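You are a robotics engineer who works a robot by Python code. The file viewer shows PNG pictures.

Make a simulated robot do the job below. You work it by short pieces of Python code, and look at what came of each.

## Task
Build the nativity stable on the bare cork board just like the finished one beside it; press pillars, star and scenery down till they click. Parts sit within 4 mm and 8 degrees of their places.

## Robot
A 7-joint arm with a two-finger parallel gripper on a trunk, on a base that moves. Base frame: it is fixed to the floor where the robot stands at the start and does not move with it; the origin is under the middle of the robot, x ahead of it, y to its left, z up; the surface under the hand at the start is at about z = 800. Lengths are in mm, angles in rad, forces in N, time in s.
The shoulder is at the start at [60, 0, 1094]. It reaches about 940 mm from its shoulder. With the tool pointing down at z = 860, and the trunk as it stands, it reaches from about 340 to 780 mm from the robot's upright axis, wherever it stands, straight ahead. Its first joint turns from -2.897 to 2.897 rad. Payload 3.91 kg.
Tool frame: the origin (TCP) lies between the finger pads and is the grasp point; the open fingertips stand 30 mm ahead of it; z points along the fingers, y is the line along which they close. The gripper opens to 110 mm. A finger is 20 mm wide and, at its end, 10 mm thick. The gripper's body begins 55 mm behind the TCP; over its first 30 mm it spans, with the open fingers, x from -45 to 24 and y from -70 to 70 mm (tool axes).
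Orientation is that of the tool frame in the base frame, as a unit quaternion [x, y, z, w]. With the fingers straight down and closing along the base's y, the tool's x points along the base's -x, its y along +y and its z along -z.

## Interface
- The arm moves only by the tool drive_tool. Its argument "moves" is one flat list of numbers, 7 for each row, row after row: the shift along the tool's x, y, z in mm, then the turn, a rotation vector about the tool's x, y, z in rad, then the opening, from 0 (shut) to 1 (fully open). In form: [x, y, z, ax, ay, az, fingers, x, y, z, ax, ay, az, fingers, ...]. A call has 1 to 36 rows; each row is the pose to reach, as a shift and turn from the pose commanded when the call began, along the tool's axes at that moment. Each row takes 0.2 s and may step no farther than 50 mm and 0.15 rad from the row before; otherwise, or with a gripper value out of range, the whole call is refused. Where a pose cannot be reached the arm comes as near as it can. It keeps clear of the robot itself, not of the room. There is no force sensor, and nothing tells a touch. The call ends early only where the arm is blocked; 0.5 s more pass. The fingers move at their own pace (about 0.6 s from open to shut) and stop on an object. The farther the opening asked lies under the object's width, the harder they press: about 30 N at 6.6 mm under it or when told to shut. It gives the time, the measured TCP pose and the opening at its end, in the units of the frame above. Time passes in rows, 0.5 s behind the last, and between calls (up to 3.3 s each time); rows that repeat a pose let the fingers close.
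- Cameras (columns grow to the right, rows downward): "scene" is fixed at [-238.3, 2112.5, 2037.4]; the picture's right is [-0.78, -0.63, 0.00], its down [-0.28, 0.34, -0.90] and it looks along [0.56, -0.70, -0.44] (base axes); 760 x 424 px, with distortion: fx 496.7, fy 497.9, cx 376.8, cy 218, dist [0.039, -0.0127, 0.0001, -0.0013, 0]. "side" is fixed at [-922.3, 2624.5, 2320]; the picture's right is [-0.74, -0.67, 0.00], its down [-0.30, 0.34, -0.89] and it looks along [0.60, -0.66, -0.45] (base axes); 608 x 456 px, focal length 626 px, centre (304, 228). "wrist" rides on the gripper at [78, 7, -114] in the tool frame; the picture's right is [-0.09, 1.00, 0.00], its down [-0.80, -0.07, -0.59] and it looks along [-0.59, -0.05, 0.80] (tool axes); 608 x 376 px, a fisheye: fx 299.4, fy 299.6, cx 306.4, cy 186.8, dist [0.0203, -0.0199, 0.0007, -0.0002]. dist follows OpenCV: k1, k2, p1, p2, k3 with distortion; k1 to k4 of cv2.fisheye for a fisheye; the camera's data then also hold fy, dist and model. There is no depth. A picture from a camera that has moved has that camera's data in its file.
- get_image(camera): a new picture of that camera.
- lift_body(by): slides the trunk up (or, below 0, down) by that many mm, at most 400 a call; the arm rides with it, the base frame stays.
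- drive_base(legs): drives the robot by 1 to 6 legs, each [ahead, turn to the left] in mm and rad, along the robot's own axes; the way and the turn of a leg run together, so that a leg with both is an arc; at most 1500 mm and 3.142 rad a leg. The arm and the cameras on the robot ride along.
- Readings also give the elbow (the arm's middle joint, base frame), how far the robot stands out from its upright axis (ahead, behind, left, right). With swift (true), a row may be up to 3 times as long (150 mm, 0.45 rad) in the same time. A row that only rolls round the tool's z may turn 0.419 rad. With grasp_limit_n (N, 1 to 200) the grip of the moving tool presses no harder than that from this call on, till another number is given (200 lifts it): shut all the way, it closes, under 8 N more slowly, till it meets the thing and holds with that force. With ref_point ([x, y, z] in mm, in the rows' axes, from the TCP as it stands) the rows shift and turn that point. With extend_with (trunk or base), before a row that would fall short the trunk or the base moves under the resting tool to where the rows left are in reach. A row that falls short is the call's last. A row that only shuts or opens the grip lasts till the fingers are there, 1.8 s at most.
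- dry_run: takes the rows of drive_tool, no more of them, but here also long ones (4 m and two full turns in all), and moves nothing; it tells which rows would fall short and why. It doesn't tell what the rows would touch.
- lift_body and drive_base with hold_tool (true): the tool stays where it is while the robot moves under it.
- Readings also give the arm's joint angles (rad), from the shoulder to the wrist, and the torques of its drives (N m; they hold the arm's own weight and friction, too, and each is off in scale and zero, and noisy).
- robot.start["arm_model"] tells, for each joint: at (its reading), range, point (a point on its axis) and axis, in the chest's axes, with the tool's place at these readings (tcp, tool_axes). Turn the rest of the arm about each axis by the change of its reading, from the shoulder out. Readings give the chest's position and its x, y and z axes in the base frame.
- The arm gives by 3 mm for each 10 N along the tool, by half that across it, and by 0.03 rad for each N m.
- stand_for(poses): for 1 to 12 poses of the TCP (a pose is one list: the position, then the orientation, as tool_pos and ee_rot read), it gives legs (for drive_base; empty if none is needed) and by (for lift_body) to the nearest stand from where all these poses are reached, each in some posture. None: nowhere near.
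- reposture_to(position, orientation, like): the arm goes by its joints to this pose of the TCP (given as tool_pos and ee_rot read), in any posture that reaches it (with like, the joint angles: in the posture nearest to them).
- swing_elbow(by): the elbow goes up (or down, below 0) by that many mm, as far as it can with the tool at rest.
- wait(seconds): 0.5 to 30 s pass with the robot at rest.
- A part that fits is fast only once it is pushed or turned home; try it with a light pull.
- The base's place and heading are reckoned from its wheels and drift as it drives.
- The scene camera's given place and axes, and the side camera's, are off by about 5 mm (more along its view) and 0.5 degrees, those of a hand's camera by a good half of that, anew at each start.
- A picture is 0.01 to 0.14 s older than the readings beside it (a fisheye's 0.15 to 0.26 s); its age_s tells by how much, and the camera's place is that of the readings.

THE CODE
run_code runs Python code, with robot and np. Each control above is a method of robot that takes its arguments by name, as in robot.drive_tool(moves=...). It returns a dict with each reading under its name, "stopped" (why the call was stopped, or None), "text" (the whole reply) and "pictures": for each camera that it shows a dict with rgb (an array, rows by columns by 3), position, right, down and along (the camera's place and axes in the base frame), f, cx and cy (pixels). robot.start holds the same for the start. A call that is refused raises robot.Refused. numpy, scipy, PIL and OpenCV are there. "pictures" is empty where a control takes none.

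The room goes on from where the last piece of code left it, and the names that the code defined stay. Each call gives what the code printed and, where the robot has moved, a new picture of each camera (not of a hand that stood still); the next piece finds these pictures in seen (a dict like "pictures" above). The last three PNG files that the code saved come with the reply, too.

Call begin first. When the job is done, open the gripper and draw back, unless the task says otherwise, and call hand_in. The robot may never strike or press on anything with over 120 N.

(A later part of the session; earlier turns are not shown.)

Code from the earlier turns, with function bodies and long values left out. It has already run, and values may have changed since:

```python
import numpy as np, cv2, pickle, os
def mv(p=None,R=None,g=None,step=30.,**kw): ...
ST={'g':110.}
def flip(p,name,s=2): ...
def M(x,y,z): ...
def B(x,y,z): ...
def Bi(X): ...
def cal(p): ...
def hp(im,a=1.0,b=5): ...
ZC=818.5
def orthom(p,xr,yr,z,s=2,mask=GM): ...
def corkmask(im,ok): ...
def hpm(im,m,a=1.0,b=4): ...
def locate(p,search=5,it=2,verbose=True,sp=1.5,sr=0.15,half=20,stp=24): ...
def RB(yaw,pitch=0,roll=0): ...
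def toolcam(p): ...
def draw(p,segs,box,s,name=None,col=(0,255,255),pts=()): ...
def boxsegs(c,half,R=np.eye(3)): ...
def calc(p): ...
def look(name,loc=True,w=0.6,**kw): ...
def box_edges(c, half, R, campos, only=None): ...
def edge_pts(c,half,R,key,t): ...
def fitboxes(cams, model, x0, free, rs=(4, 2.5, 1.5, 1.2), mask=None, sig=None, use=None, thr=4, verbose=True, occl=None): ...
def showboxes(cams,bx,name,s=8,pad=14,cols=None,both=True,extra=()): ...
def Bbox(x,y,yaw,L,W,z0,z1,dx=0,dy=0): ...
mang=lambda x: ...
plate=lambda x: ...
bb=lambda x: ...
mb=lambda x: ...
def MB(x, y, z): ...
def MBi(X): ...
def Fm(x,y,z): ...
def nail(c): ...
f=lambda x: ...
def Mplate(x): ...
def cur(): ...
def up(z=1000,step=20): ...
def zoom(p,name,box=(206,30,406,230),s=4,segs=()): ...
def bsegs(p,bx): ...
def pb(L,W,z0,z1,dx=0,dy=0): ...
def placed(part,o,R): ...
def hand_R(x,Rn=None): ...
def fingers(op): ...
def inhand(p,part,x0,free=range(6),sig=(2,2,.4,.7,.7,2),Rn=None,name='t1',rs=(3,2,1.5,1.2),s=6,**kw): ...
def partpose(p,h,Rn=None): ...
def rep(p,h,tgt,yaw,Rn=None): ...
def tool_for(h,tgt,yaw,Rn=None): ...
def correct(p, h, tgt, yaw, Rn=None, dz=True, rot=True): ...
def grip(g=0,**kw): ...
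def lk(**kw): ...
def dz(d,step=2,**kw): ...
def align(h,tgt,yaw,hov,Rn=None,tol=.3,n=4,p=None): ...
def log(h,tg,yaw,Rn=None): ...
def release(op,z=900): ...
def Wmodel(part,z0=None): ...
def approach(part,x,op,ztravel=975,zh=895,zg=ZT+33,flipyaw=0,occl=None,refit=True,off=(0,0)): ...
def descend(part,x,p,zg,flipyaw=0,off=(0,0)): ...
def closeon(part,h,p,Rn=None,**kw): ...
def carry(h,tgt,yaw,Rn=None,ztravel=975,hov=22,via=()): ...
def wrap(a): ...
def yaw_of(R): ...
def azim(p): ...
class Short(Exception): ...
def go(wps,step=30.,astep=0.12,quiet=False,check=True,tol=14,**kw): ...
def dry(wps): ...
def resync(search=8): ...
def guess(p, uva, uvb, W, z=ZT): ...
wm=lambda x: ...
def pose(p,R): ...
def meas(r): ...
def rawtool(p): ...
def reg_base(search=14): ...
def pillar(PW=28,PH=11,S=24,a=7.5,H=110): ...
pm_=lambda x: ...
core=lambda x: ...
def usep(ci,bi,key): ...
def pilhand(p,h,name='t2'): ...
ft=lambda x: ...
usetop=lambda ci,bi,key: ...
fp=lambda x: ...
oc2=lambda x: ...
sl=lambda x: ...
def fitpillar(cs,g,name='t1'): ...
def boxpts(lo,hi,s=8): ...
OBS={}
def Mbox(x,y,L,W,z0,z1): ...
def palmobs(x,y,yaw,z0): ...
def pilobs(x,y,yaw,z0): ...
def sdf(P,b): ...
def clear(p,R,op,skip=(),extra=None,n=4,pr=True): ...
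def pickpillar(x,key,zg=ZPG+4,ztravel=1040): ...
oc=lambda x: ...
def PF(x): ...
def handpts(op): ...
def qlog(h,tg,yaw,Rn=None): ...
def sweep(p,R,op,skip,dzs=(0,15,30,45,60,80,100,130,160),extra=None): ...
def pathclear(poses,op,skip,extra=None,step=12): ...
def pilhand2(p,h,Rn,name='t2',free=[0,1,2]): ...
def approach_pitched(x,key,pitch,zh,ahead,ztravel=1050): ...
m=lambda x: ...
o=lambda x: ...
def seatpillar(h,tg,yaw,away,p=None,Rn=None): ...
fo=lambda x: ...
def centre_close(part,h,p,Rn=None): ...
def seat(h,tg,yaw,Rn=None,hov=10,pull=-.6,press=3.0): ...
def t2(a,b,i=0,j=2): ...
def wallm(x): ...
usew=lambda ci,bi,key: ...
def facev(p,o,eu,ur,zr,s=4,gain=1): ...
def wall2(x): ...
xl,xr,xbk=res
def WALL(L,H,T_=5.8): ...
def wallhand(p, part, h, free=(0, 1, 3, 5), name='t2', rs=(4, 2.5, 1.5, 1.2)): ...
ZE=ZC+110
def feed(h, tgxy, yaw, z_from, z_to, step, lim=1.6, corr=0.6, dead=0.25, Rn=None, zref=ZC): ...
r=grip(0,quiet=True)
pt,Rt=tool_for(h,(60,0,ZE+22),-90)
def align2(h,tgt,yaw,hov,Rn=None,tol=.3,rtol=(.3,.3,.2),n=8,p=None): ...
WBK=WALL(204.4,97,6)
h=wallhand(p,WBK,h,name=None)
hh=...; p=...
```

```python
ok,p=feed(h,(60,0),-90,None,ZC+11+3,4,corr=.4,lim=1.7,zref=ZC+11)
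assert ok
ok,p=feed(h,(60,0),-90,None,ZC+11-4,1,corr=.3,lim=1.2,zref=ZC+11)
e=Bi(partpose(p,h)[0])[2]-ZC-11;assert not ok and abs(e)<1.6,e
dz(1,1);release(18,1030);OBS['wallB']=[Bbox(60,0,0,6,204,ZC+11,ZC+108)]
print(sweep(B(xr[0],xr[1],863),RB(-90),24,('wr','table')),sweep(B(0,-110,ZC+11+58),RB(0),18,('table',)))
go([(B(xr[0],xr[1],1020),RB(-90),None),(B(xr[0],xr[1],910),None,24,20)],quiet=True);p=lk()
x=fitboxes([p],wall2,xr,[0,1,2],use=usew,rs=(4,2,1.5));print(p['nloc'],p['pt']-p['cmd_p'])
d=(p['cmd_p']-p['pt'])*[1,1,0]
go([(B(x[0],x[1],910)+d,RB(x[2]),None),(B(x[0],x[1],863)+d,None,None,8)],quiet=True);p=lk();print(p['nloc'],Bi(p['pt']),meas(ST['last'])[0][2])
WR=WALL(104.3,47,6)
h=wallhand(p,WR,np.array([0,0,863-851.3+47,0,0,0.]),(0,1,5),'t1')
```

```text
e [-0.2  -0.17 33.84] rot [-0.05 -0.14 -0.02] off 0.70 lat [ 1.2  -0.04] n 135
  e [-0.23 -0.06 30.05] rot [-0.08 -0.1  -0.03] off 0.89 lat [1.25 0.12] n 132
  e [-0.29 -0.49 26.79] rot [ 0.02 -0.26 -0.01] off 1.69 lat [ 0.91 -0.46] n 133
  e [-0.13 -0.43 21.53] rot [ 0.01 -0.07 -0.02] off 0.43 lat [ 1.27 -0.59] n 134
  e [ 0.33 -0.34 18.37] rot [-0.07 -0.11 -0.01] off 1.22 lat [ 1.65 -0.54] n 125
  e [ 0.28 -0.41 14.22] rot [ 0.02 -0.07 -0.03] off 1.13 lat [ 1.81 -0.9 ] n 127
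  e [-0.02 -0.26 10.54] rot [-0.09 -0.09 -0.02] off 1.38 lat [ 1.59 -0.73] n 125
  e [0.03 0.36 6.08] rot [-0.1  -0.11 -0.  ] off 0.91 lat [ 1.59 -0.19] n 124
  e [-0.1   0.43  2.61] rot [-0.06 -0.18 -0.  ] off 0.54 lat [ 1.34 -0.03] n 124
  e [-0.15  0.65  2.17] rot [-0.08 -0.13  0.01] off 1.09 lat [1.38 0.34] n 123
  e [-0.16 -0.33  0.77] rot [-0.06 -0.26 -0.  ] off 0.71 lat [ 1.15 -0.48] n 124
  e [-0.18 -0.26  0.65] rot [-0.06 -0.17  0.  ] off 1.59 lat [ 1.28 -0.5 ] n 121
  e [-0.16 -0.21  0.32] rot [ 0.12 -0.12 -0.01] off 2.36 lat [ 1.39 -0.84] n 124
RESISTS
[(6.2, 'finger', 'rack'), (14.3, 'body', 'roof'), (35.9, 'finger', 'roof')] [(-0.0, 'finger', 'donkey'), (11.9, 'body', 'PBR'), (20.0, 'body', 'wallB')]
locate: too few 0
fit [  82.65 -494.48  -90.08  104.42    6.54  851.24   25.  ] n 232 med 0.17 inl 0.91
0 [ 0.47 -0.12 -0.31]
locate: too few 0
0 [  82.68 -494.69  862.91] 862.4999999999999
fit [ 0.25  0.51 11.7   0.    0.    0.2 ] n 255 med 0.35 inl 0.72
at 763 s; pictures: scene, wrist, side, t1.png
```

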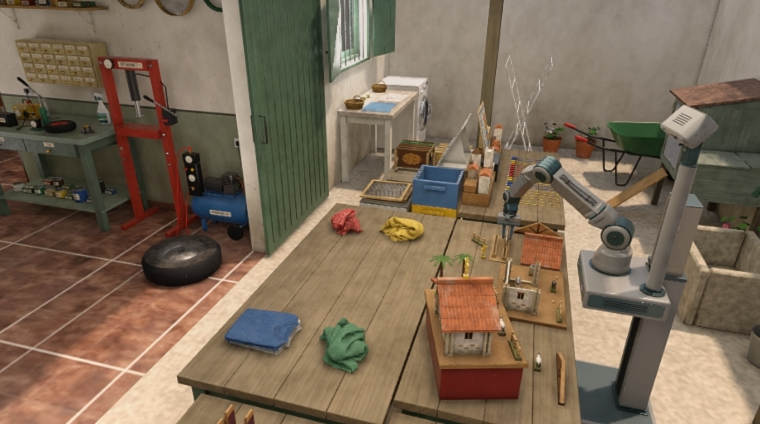

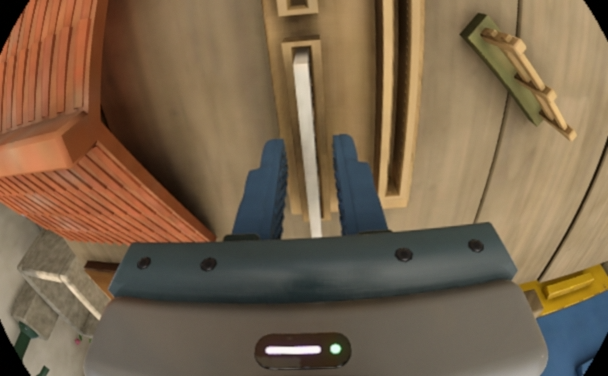

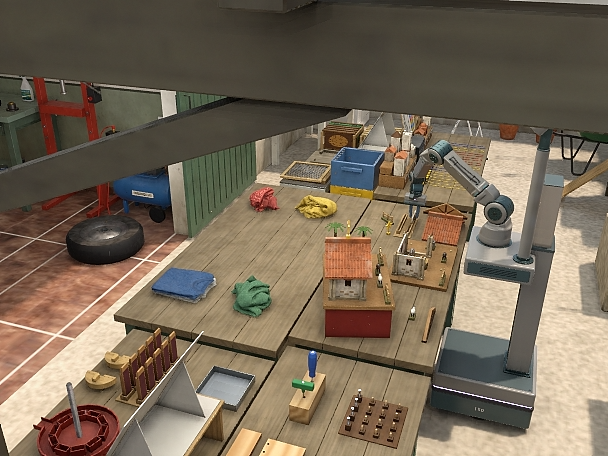

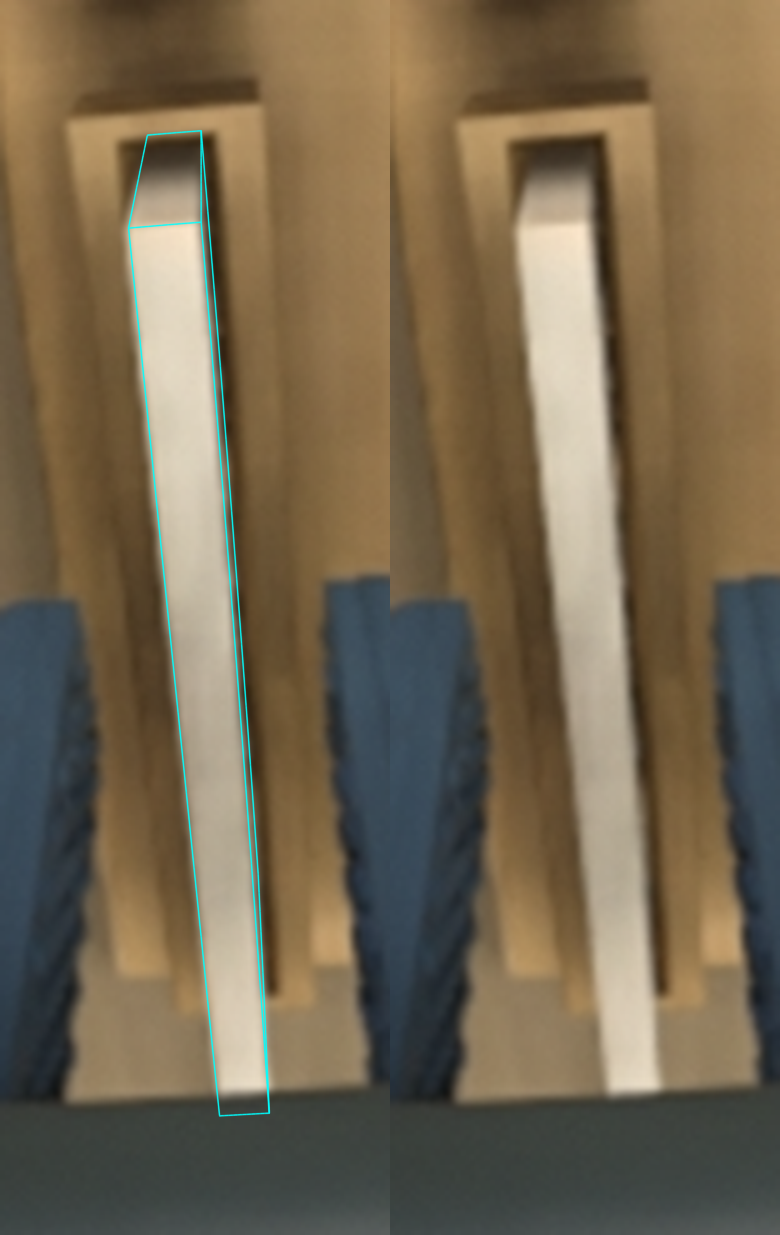

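```python
import inspect
print(Bi(ST['p']), ST['g'])
r=grip(0)
p=lk();print(p['opening'],Bi(p['pt']))
OBS.pop('wr')
go([up(ST['p'][2]+12,3)],quiet=True);p=lk();print(p['opening'],Bi(p['pt']),p['pt'][2]-p['cmd_p'][2])
h=wallhand(p,WR,h);print(h)
```

```text
[  82.25 -494.19  863.  ] 24
t 764.1 pos [677.38 -80.65 862.5 ] err [ 0.15 -1.96 -0.5 ] rot [0.07 0.51 0.02] open 5.0 stopped None
locate: too few 0
5.0 [  82.74 -494.71  862.91]
locate: too few 0
5.0 [  82.81 -494.64  875.26] 0.2595520729209966
fit [ 0.33 -0.01 11.7  -0.49  0.    0.11] n 130 med 0.26 inl 0.63
[ 0.33  0.4  58.7  -0.49  0.    0.11]
at 766 s; pictures: scene, wrist, side, t2.png
```

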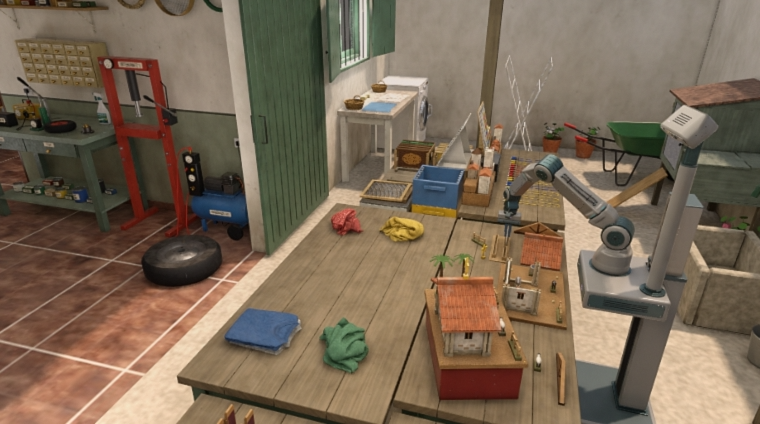

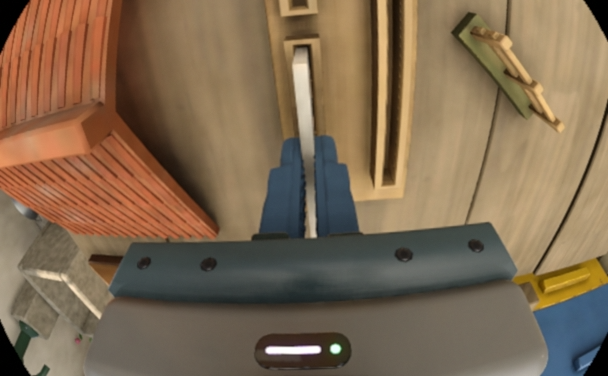

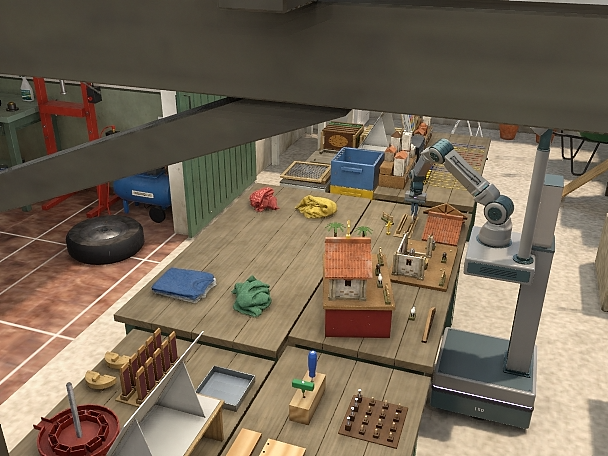

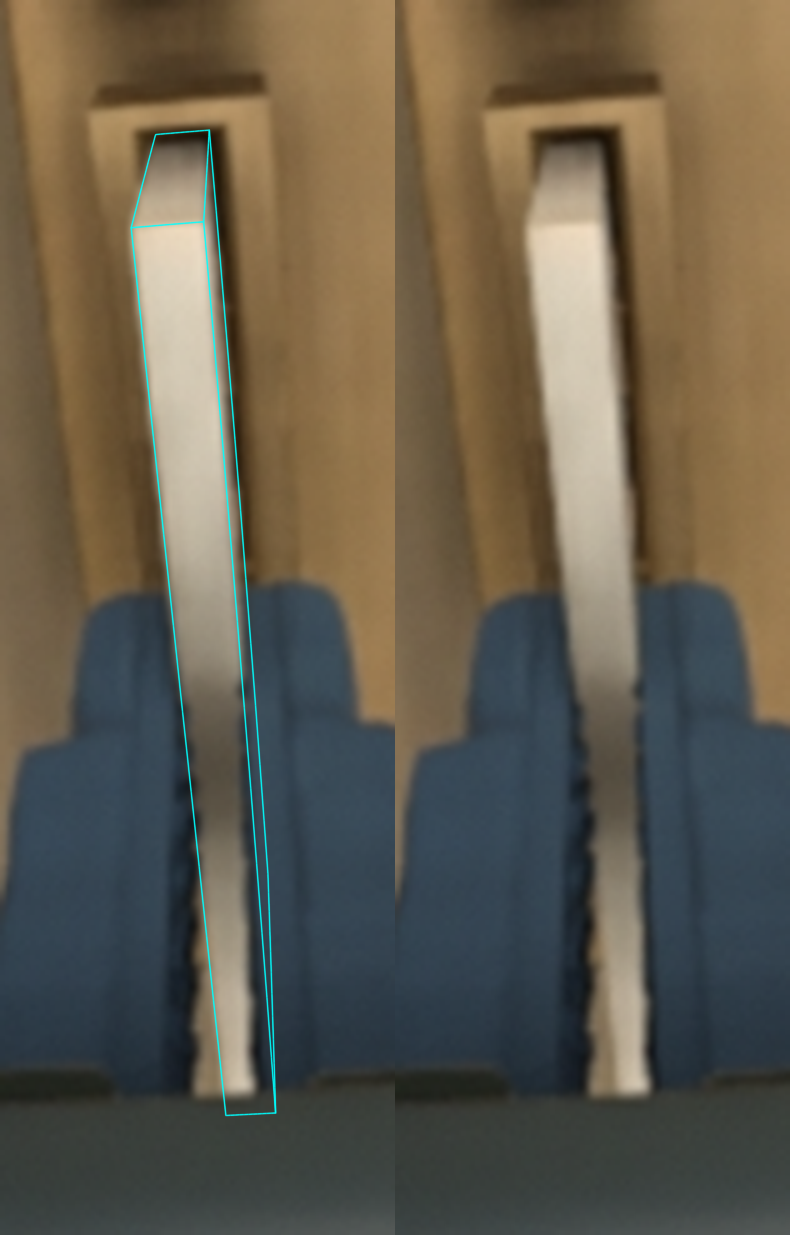

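```python
go([up(905,4),up(1040,20)],quiet=True)
pt,Rt=tool_for(h,(0,-110,ZE+22),0)
print(Bi(pt), pathclear([(ST['p'],ST['R']),(np.array([pt[0],pt[1],1050]),Rt),(pt,Rt)],6,skip=()))
go([(np.array([pt[0],pt[1],1050]),Rt,None),(pt,None,None,15)],quiet=True)
p=lk();h=wallhand(p,WR,h);print(h,p.get('nloc'));rep(p,h,(0,-110,ZE),0)
```

```text
[   0.33 -109.89 1009.2 ] [(60.9, 'finger', 'PBR'), (61.4, 'finger', 'PFR'), (70.3, 'finger', 'wallB')]
fit [ 0.36  0.04 11.7  -0.01  0.    0.21] n 140 med 0.24 inl 0.82
[ 0.36  0.04 58.7  -0.01  0.    0.21] 143
part err [ 1.06 -0.65 22.43] rot [-0.35 -0.16 -0.26] | tool true-cmd [ 0.93 -0.44  0.43]
at 774 s; pictures: scene, wrist, side, t2.png
```

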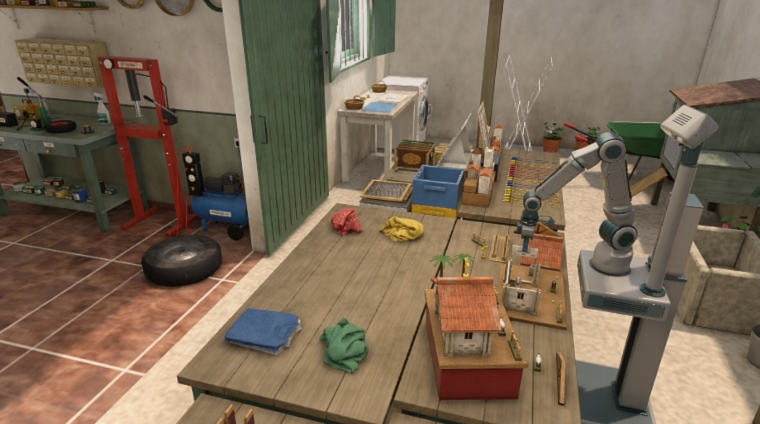

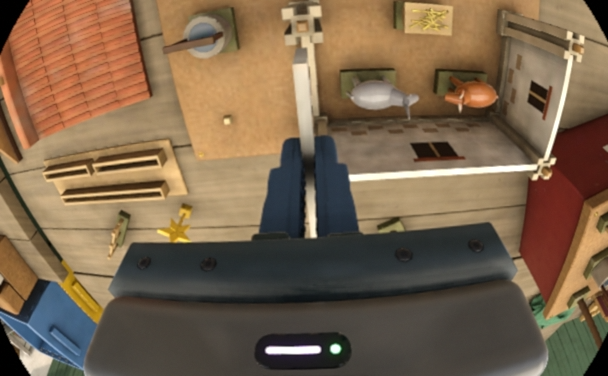

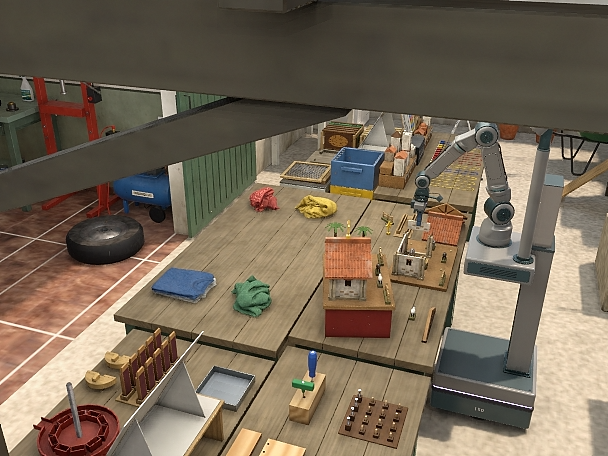

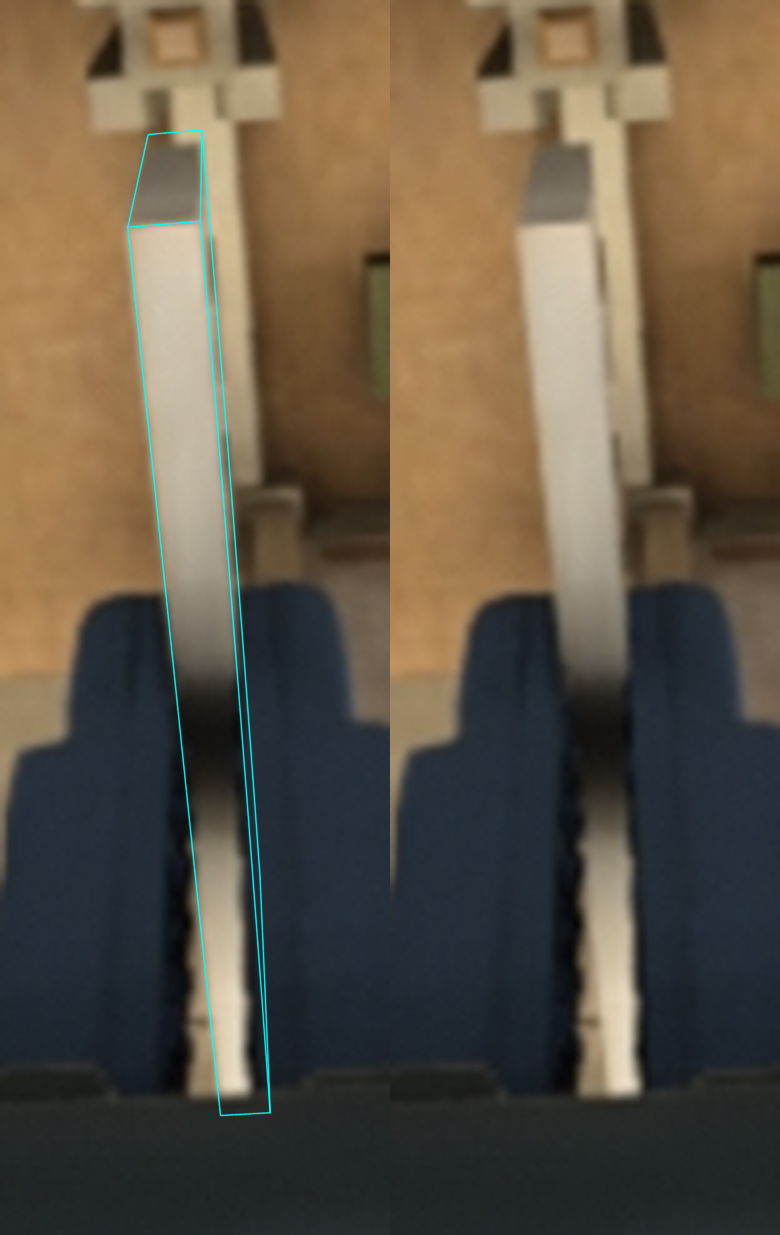

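```python
h[0]-=.3
p=align2(h,(0,-110,ZE),0,5,p=p)
ok,p=feed(h,(0,-110),0,None,ZE-12,1.5,zref=ZE)
print(ok)
tc=toolcam(p);showboxes([tc],placed(WR,h[:3],hand_R(h)),'t2',5,cols=2,pad=35)
```

```text
part err [ 1.36 -0.65 22.43] rot [-0.35 -0.16 -0.26] | tool true-cmd [ 0.93 -0.44  0.43]
part err [-0.16 -0.54  5.22] rot [-0.38 -0.05  0.27] | tool true-cmd [ 0.72 -0.58  0.64]
part err [-0.17 -0.    4.9 ] rot [ 0.27  0.14 -0.02] | tool true-cmd [ 0.69 -0.86  0.54]
  e [-0.31 -0.04  3.77] rot [ 0.32  0.05 -0.01] off 0.91 lat [ 0.45 -0.95] n 146
  e [-0.02  0.23  2.5 ] rot [ 0.3   0.05 -0.01] off 1.14 lat [ 0.57 -0.66] n 149
  e [0.15 0.34 0.76] rot [ 0.3   0.09 -0.01] off 0.90 lat [ 0.78 -0.55] n 148
  e [ 0.52 -0.47 -1.09] rot [ 0.29  0.1  -0.02] off 0.55 lat [ 1.16 -1.14] n 147
  e [-0.34 -0.12 -2.43] rot [ 0.3   0.15 -0.01] off 0.71 lat [ 0.66 -1.09] n 149
  e [-0.26  0.14 -3.84] rot [ 0.28  0.13 -0.  ] off 0.80 lat [ 0.52 -0.8 ] n 150
  e [-0.05  0.26 -5.2 ] rot [ 0.28  0.15 -0.01] off 0.94 lat [ 0.59 -0.69] n 149
  e [ 0.04  0.44 -7.54] rot [ 0.29  0.13 -0.02] off 0.10 lat [ 0.66 -0.37] n 149
  e [ 0.08  0.53 -8.69] rot [ 0.29  0.11 -0.01] off 0.45 lat [ 0.68 -0.02] n 149
  e [-0.49 -0.32 -9.71] rot [ 0.34  0.17 -0.08] off 0.93 lat [ 0.17 -0.59] n 151
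  e [  0.52  -0.39 -11.36] rot [ 0.4   0.16 -0.09] off 0.78 lat [ 0.87 -0.92] n 148
  e [  0.33  -0.31 -11.95] rot [ 0.31  0.14 -0.06] off 0.83 lat [ 0.98 -0.98] n 146
True
at 790 s; pictures: scene, wrist, side, t2.png
```

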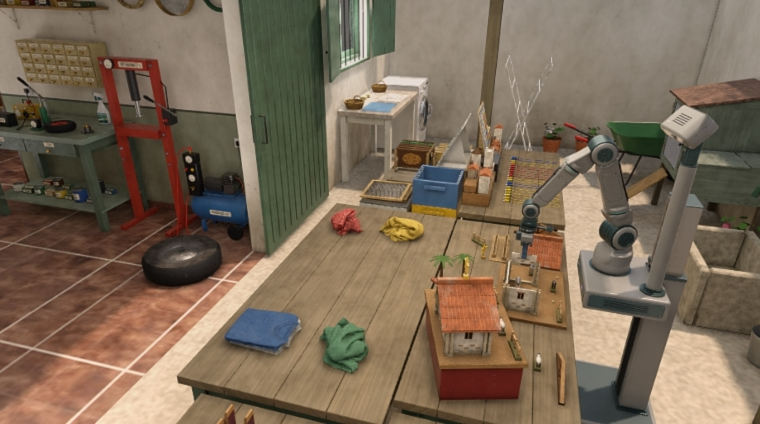

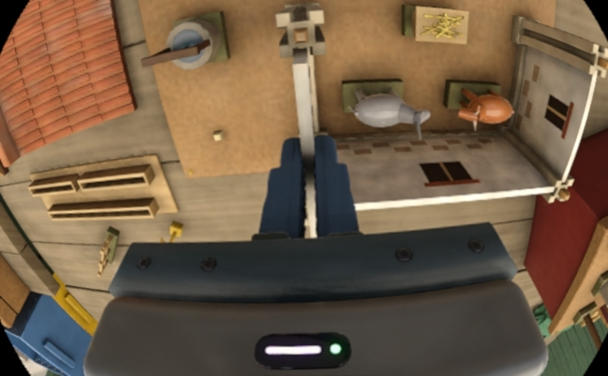

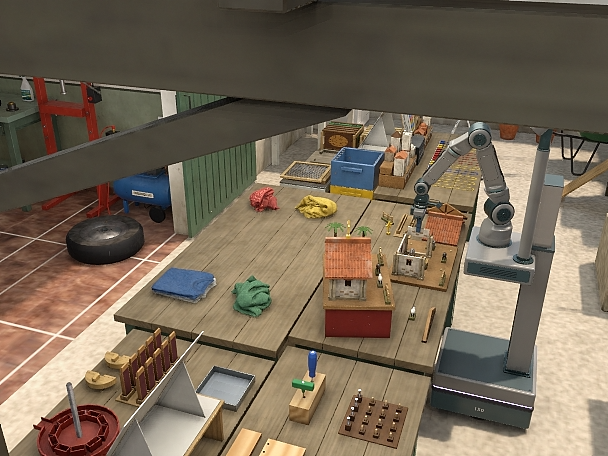

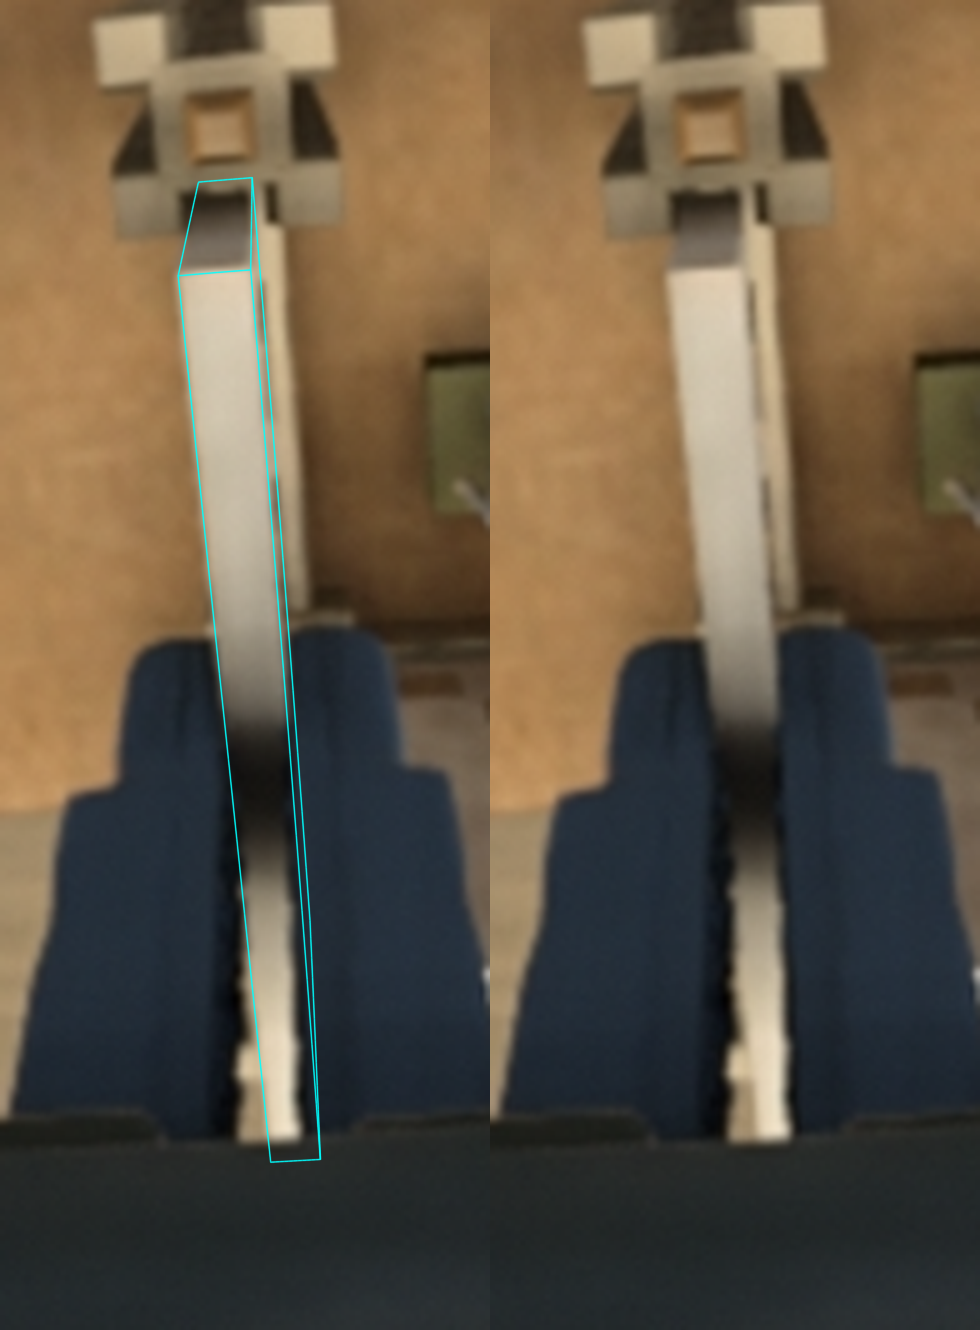

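```python
ok,p=feed(h,(0,-110),0,None,ZC+40,4)
print(ok)
pt,Rt=tool_for(h,(0,-110,ZC+11),0)
for op in (5,10,14): print(op,sweep(pt,Rt,op,()))
print(OBS['donkey'])
flip(p,'t1')
```

```text
e [-0.81 -0.25 94.67] rot [ 0.31  0.15 -0.04] off 1.45 lat [ 0.05 -1.11] n 153
  e [-0.44  0.   89.56] rot [ 0.29  0.13 -0.02] off 0.34 lat [-0.09 -0.83] n 147
  e [-0.15 -0.34 86.56] rot [ 0.36  0.19 -0.1 ] off 1.34 lat [-0.   -1.24] n 145
  e [ 0.55 -0.1  82.78] rot [ 0.34  0.12 -0.01] off 1.56 lat [ 0.62 -1.19] n 147
  e [-0.75 -0.09 77.65] rot [ 0.3   0.12 -0.04] off 0.43 lat [-0.34 -1.13] n 140
  e [-0.22  0.08 73.38] rot [ 0.31  0.14 -0.02] off 0.16 lat [-0.24 -0.97] n 142
  e [ 0.3   0.38 69.53] rot [ 0.31  0.12 -0.01] off 0.31 lat [ 0.25 -0.68] n 140
  e [ 0.57  0.09 65.64] rot [ 0.3   0.12 -0.01] off 0.42 lat [ 0.71 -0.73] n 141
  e [-0.24  0.18 62.51] rot [ 0.28  0.16 -0.01] off 1.28 lat [ 0.28 -0.62] n 137
  e [ 0.03  0.43 58.12] rot [ 0.29  0.17 -0.  ] off 0.89 lat [ 0.56 -0.37] n 141
  e [ 0.44 -0.28 53.45] rot [ 0.33  0.2  -0.09] off 0.23 lat [ 1.   -0.86] n 136
  e [ 0.11 -0.16 50.39] rot [ 0.3   0.14 -0.04] off 1.17 lat [ 0.87 -0.88] n 133
  e [-0.8  -0.03 45.9 ] rot [ 0.3   0.13 -0.02] off 0.68 lat [-0.05 -0.75] n 135
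  e [ 0.33  0.   42.14] rot [ 0.3   0.11 -0.02] off 0.92 lat [ 0.58 -0.72] n 134
  e [ 0.52  0.22 39.8 ] rot [ 0.3   0.11 -0.02] off 0.72 lat [ 0.98 -0.51] n 135
True
5 [(6.5, 'finger', 'donkey'), (12.0, 'body', 'PBR'), (20.6, 'body', 'wallB')]
10 [(4.0, 'finger', 'donkey'), (12.0, 'body', 'PBR'), (20.6, 'body', 'wallB')]
14 [(2.0, 'finger', 'donkey'), (12.0, 'body', 'PBR'), (20.6, 'body', 'wallB')]
[(array([441.92, 309.  , 856.  ]), array([14. , 38. , 37.5]), array([[ 0.92, -0.38,  0.  ],
       [ 0.38,  0.92,  0.  ],
       [ 0.  ,  0.  ,  1.  ]]))]
at 811 s; pictures: scene, wrist, side, t1.png
```

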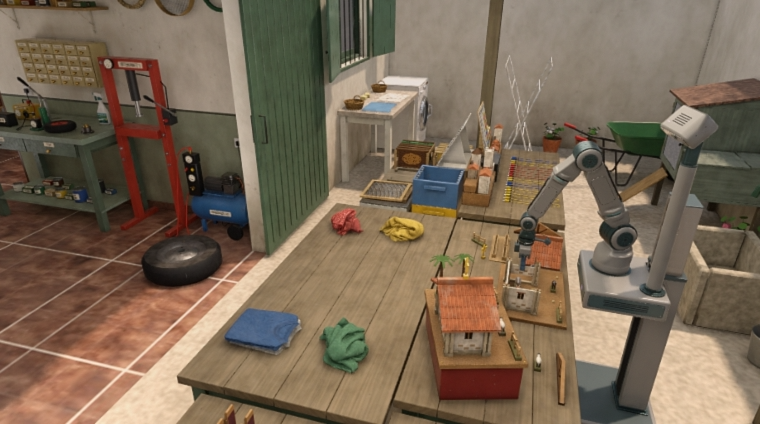

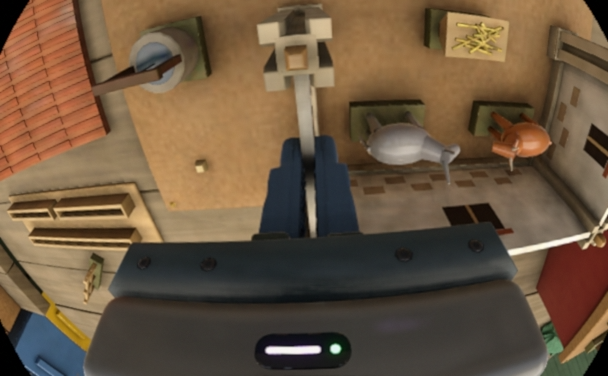

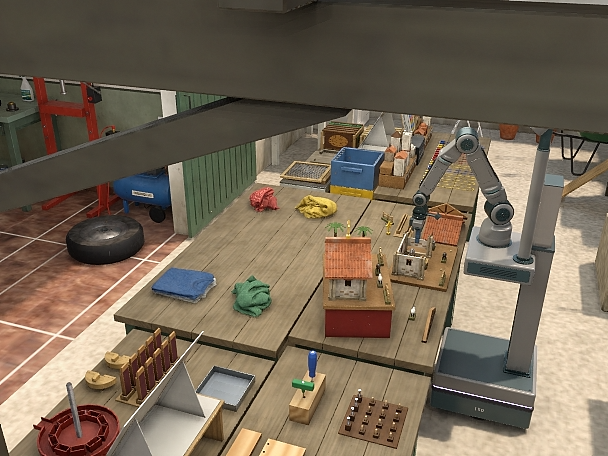

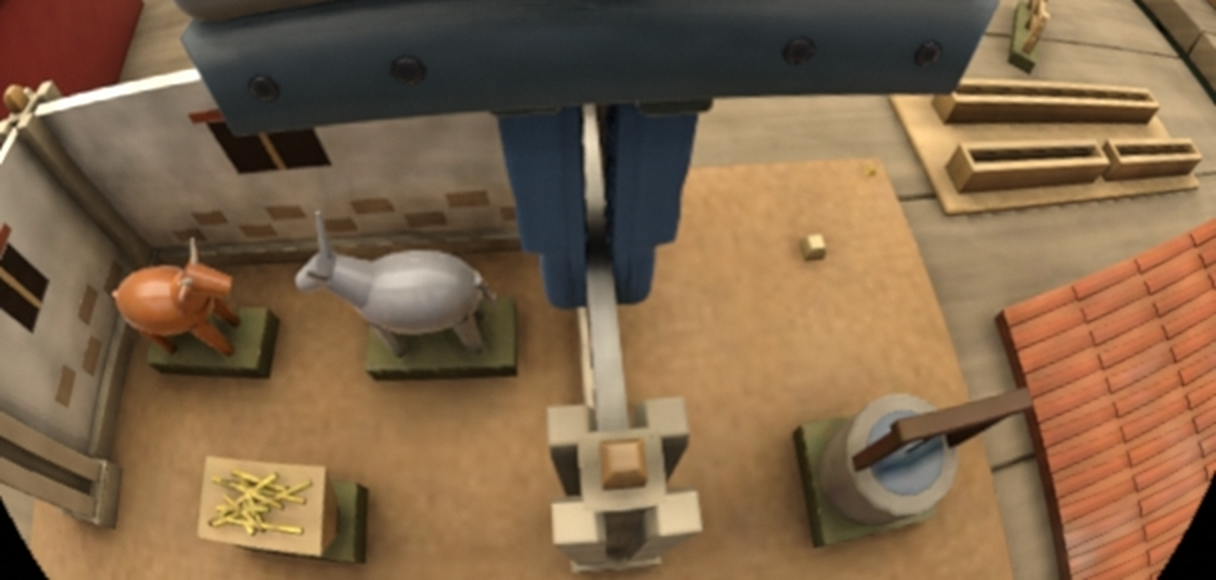

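```python
ok,p=feed(h,(0,-110),0,None,ZC+15,4)
if ok: ok,p=feed(h,(0,-110),0,None,ZC+7,1)
print(ok);flip(p,'t1')
```

```text
e [-0.08  0.21 35.61] rot [ 0.31  0.11 -0.01] off 0.53 lat [ 0.69 -0.52] n 134
  e [ 0.27 -0.21 31.49] rot [ 0.33  0.15 -0.07] off 0.41 lat [ 1.07 -0.96] n 131
  e [ 0.47 -0.01 27.8 ] rot [ 0.31  0.16 -0.01] off 0.72 lat [ 1.45 -0.75] n 131
  e [-0.63 -0.05 23.59] rot [ 0.27  0.15 -0.03] off 0.51 lat [ 0.62 -0.75] n 128
  e [-0.56  0.1  20.09] rot [ 0.29  0.17 -0.02] off 1.01 lat [ 0.34 -0.61] n 126
  e [-0.42  0.43 16.18] rot [ 0.29  0.17 -0.03] off 1.10 lat [ 0.14 -0.28] n 125
  e [-0.38  0.54 15.07] rot [ 0.28  0.14 -0.03] off 1.17 lat [-0.1  0.1] n 129
  e [ 0.08 -0.06 13.74] rot [ 0.28  0.16 -0.02] off 0.84 lat [ 0.15 -0.17] n 128
  e [ 0.24  0.13 12.46] rot [ 0.3   0.12 -0.03] off 0.56 lat [ 0.27 -0.02] n 123
  e [ 0.33  0.25 11.25] rot [ 0.29  0.14 -0.02] off 0.35 lat [0.38 0.13] n 126
  e [ 0.37  0.31 10.19] rot [ 0.3   0.15 -0.03] off 0.29 lat [0.62 0.33] n 121
  e [ 0.11 -0.17 10.16] rot [ 0.29  0.13 -0.1 ] off 1.26 lat [0.57 0.05] n 122
  e [ 0.13 -0.17 10.14] rot [ 0.29  0.13 -0.08] off 2.24 lat [0.59 0.04] n 121
  e [ 0.16 -0.18 10.13] rot [ 0.29  0.14 -0.06] off 3.23 lat [0.62 0.03] n 122
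RESISTS
False
at 828 s; pictures: scene, wrist, side, t1.png
```

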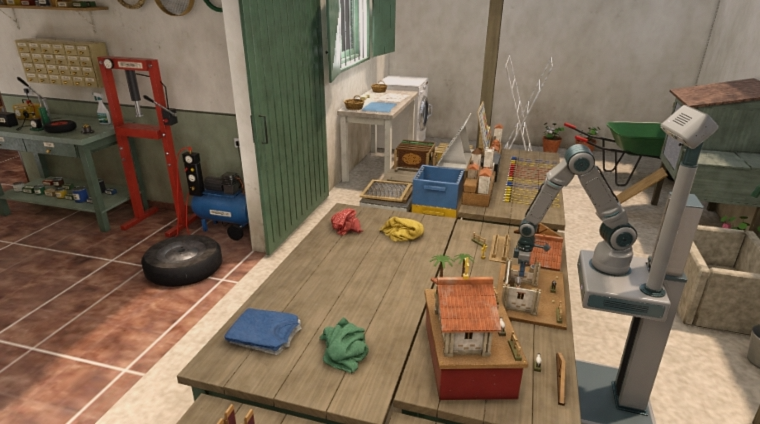

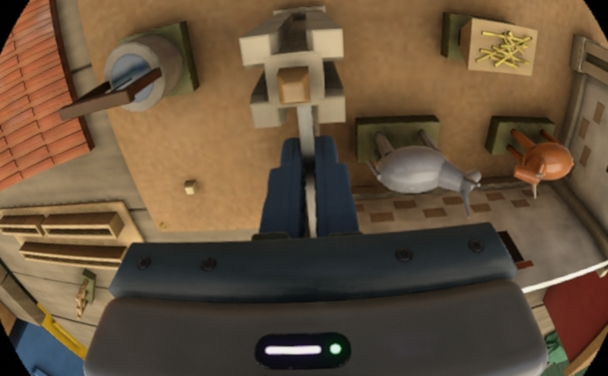

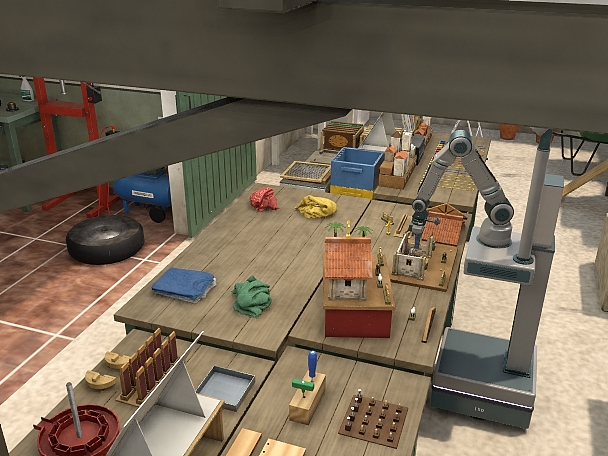

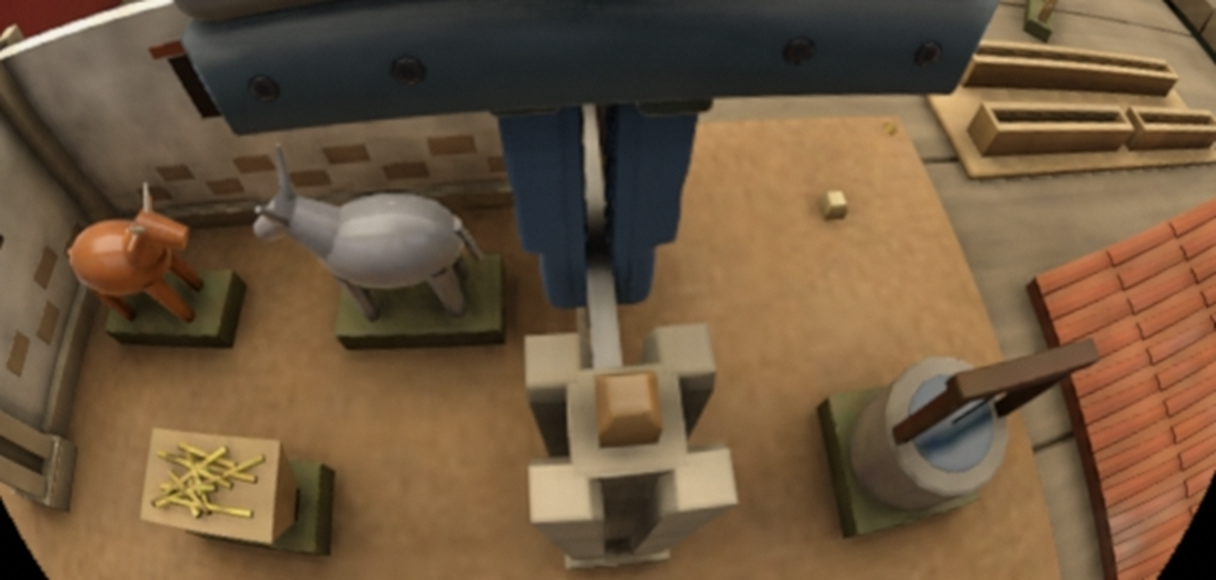

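```python
dz(2.2,1)
release(13,1050)
OBS['wallR']=Bbox((0,-110),(52,3),ZC,ZC+58) if False else None
OBS.pop('wallR')
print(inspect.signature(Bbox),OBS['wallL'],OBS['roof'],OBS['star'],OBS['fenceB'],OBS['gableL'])
p=look('w_done');flip(p,'t1')
mv(B(60,-400,1060),RB(-20),60,quiet=True);p=look('r1');flip(p,'t2')
print(p.get('nloc'))
```

```text
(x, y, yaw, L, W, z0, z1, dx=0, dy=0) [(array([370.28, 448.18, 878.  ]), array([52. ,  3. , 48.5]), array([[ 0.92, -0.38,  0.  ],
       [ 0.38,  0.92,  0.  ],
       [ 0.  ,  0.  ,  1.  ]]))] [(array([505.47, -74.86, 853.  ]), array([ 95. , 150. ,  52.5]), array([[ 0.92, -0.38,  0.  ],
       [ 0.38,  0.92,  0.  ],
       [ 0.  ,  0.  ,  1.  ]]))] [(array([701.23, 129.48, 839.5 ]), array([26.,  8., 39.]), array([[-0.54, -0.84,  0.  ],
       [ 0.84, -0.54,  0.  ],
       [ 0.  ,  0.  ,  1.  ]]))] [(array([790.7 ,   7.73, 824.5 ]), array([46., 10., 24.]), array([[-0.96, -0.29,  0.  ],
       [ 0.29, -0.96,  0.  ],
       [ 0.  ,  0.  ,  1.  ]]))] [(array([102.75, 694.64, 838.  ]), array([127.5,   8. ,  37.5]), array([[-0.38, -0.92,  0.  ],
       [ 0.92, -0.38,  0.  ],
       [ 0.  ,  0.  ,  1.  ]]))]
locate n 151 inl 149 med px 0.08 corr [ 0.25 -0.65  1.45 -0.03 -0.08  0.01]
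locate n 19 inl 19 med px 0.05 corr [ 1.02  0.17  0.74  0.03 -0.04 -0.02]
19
at 836 s; pictures: scene, wrist, side, t1.png, t2.png
```

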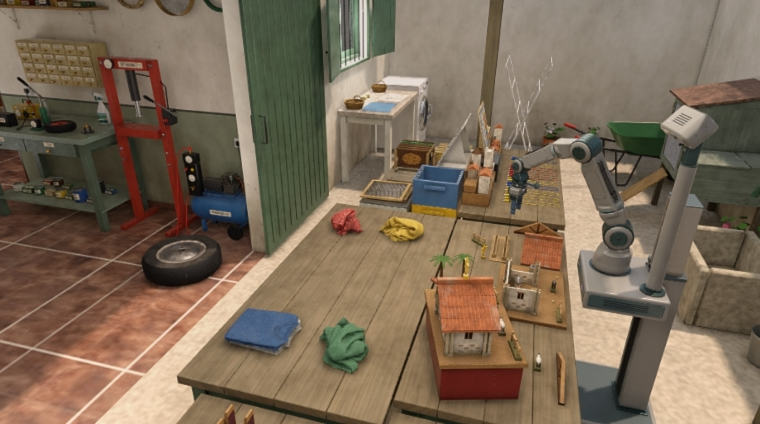

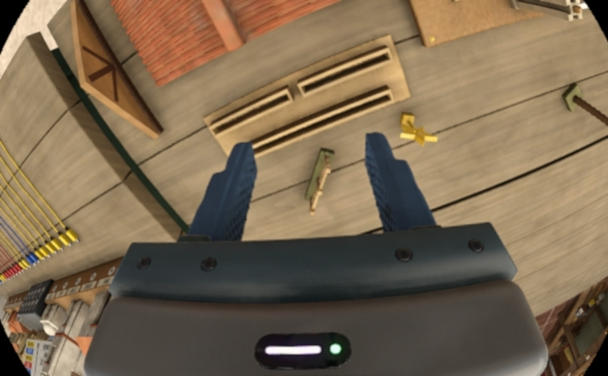

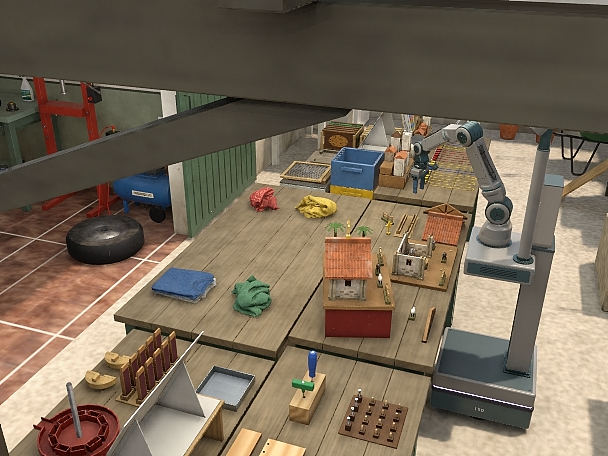

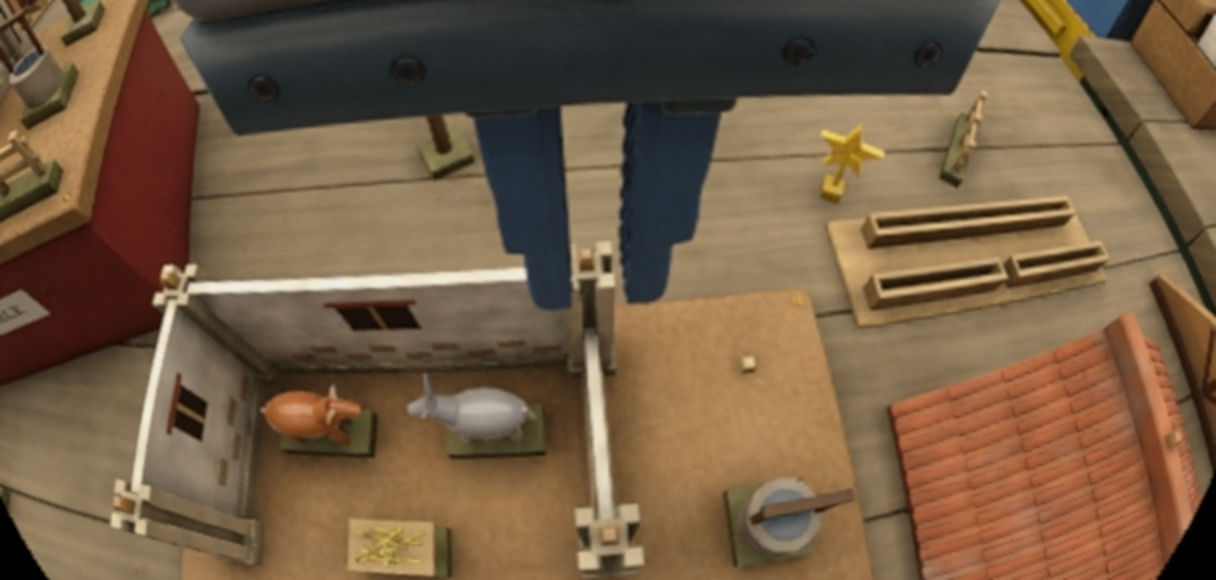

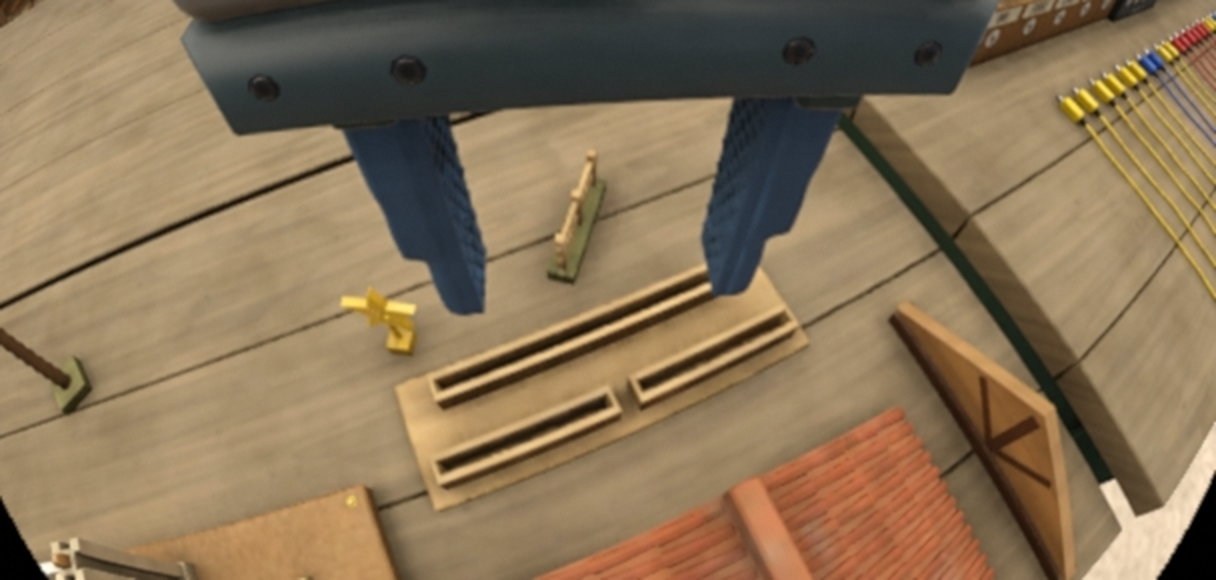

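```python
OBS['wallR']=Bbox(0,-110,0,104,6,ZC,ZC+58)
for n,pos,R in [('r2',B(-60,-500,1080),RB(-40)),('r3',B(-60,-480,1030),RB(-90)),('r4',B(-20,-330,1060),RB(-120))]:
    print(dry([(pos,R,None)]) if False else '')
    mv(pos,R,60,quiet=True);p=look(n);flip(p,'t_'+n);print(n,p.get('nloc'))
```

```text
locate: too few 0
r2 0

locate: too few 0
r3 0

locate n 64 inl 64 med px 0.07 corr [ 0.79  0.28  0.24  0.15 -0.15 -0.02]
r4 64
at 843 s; pictures: scene, wrist, side, t_r2.png, t_r3.png, t_r4.png
```

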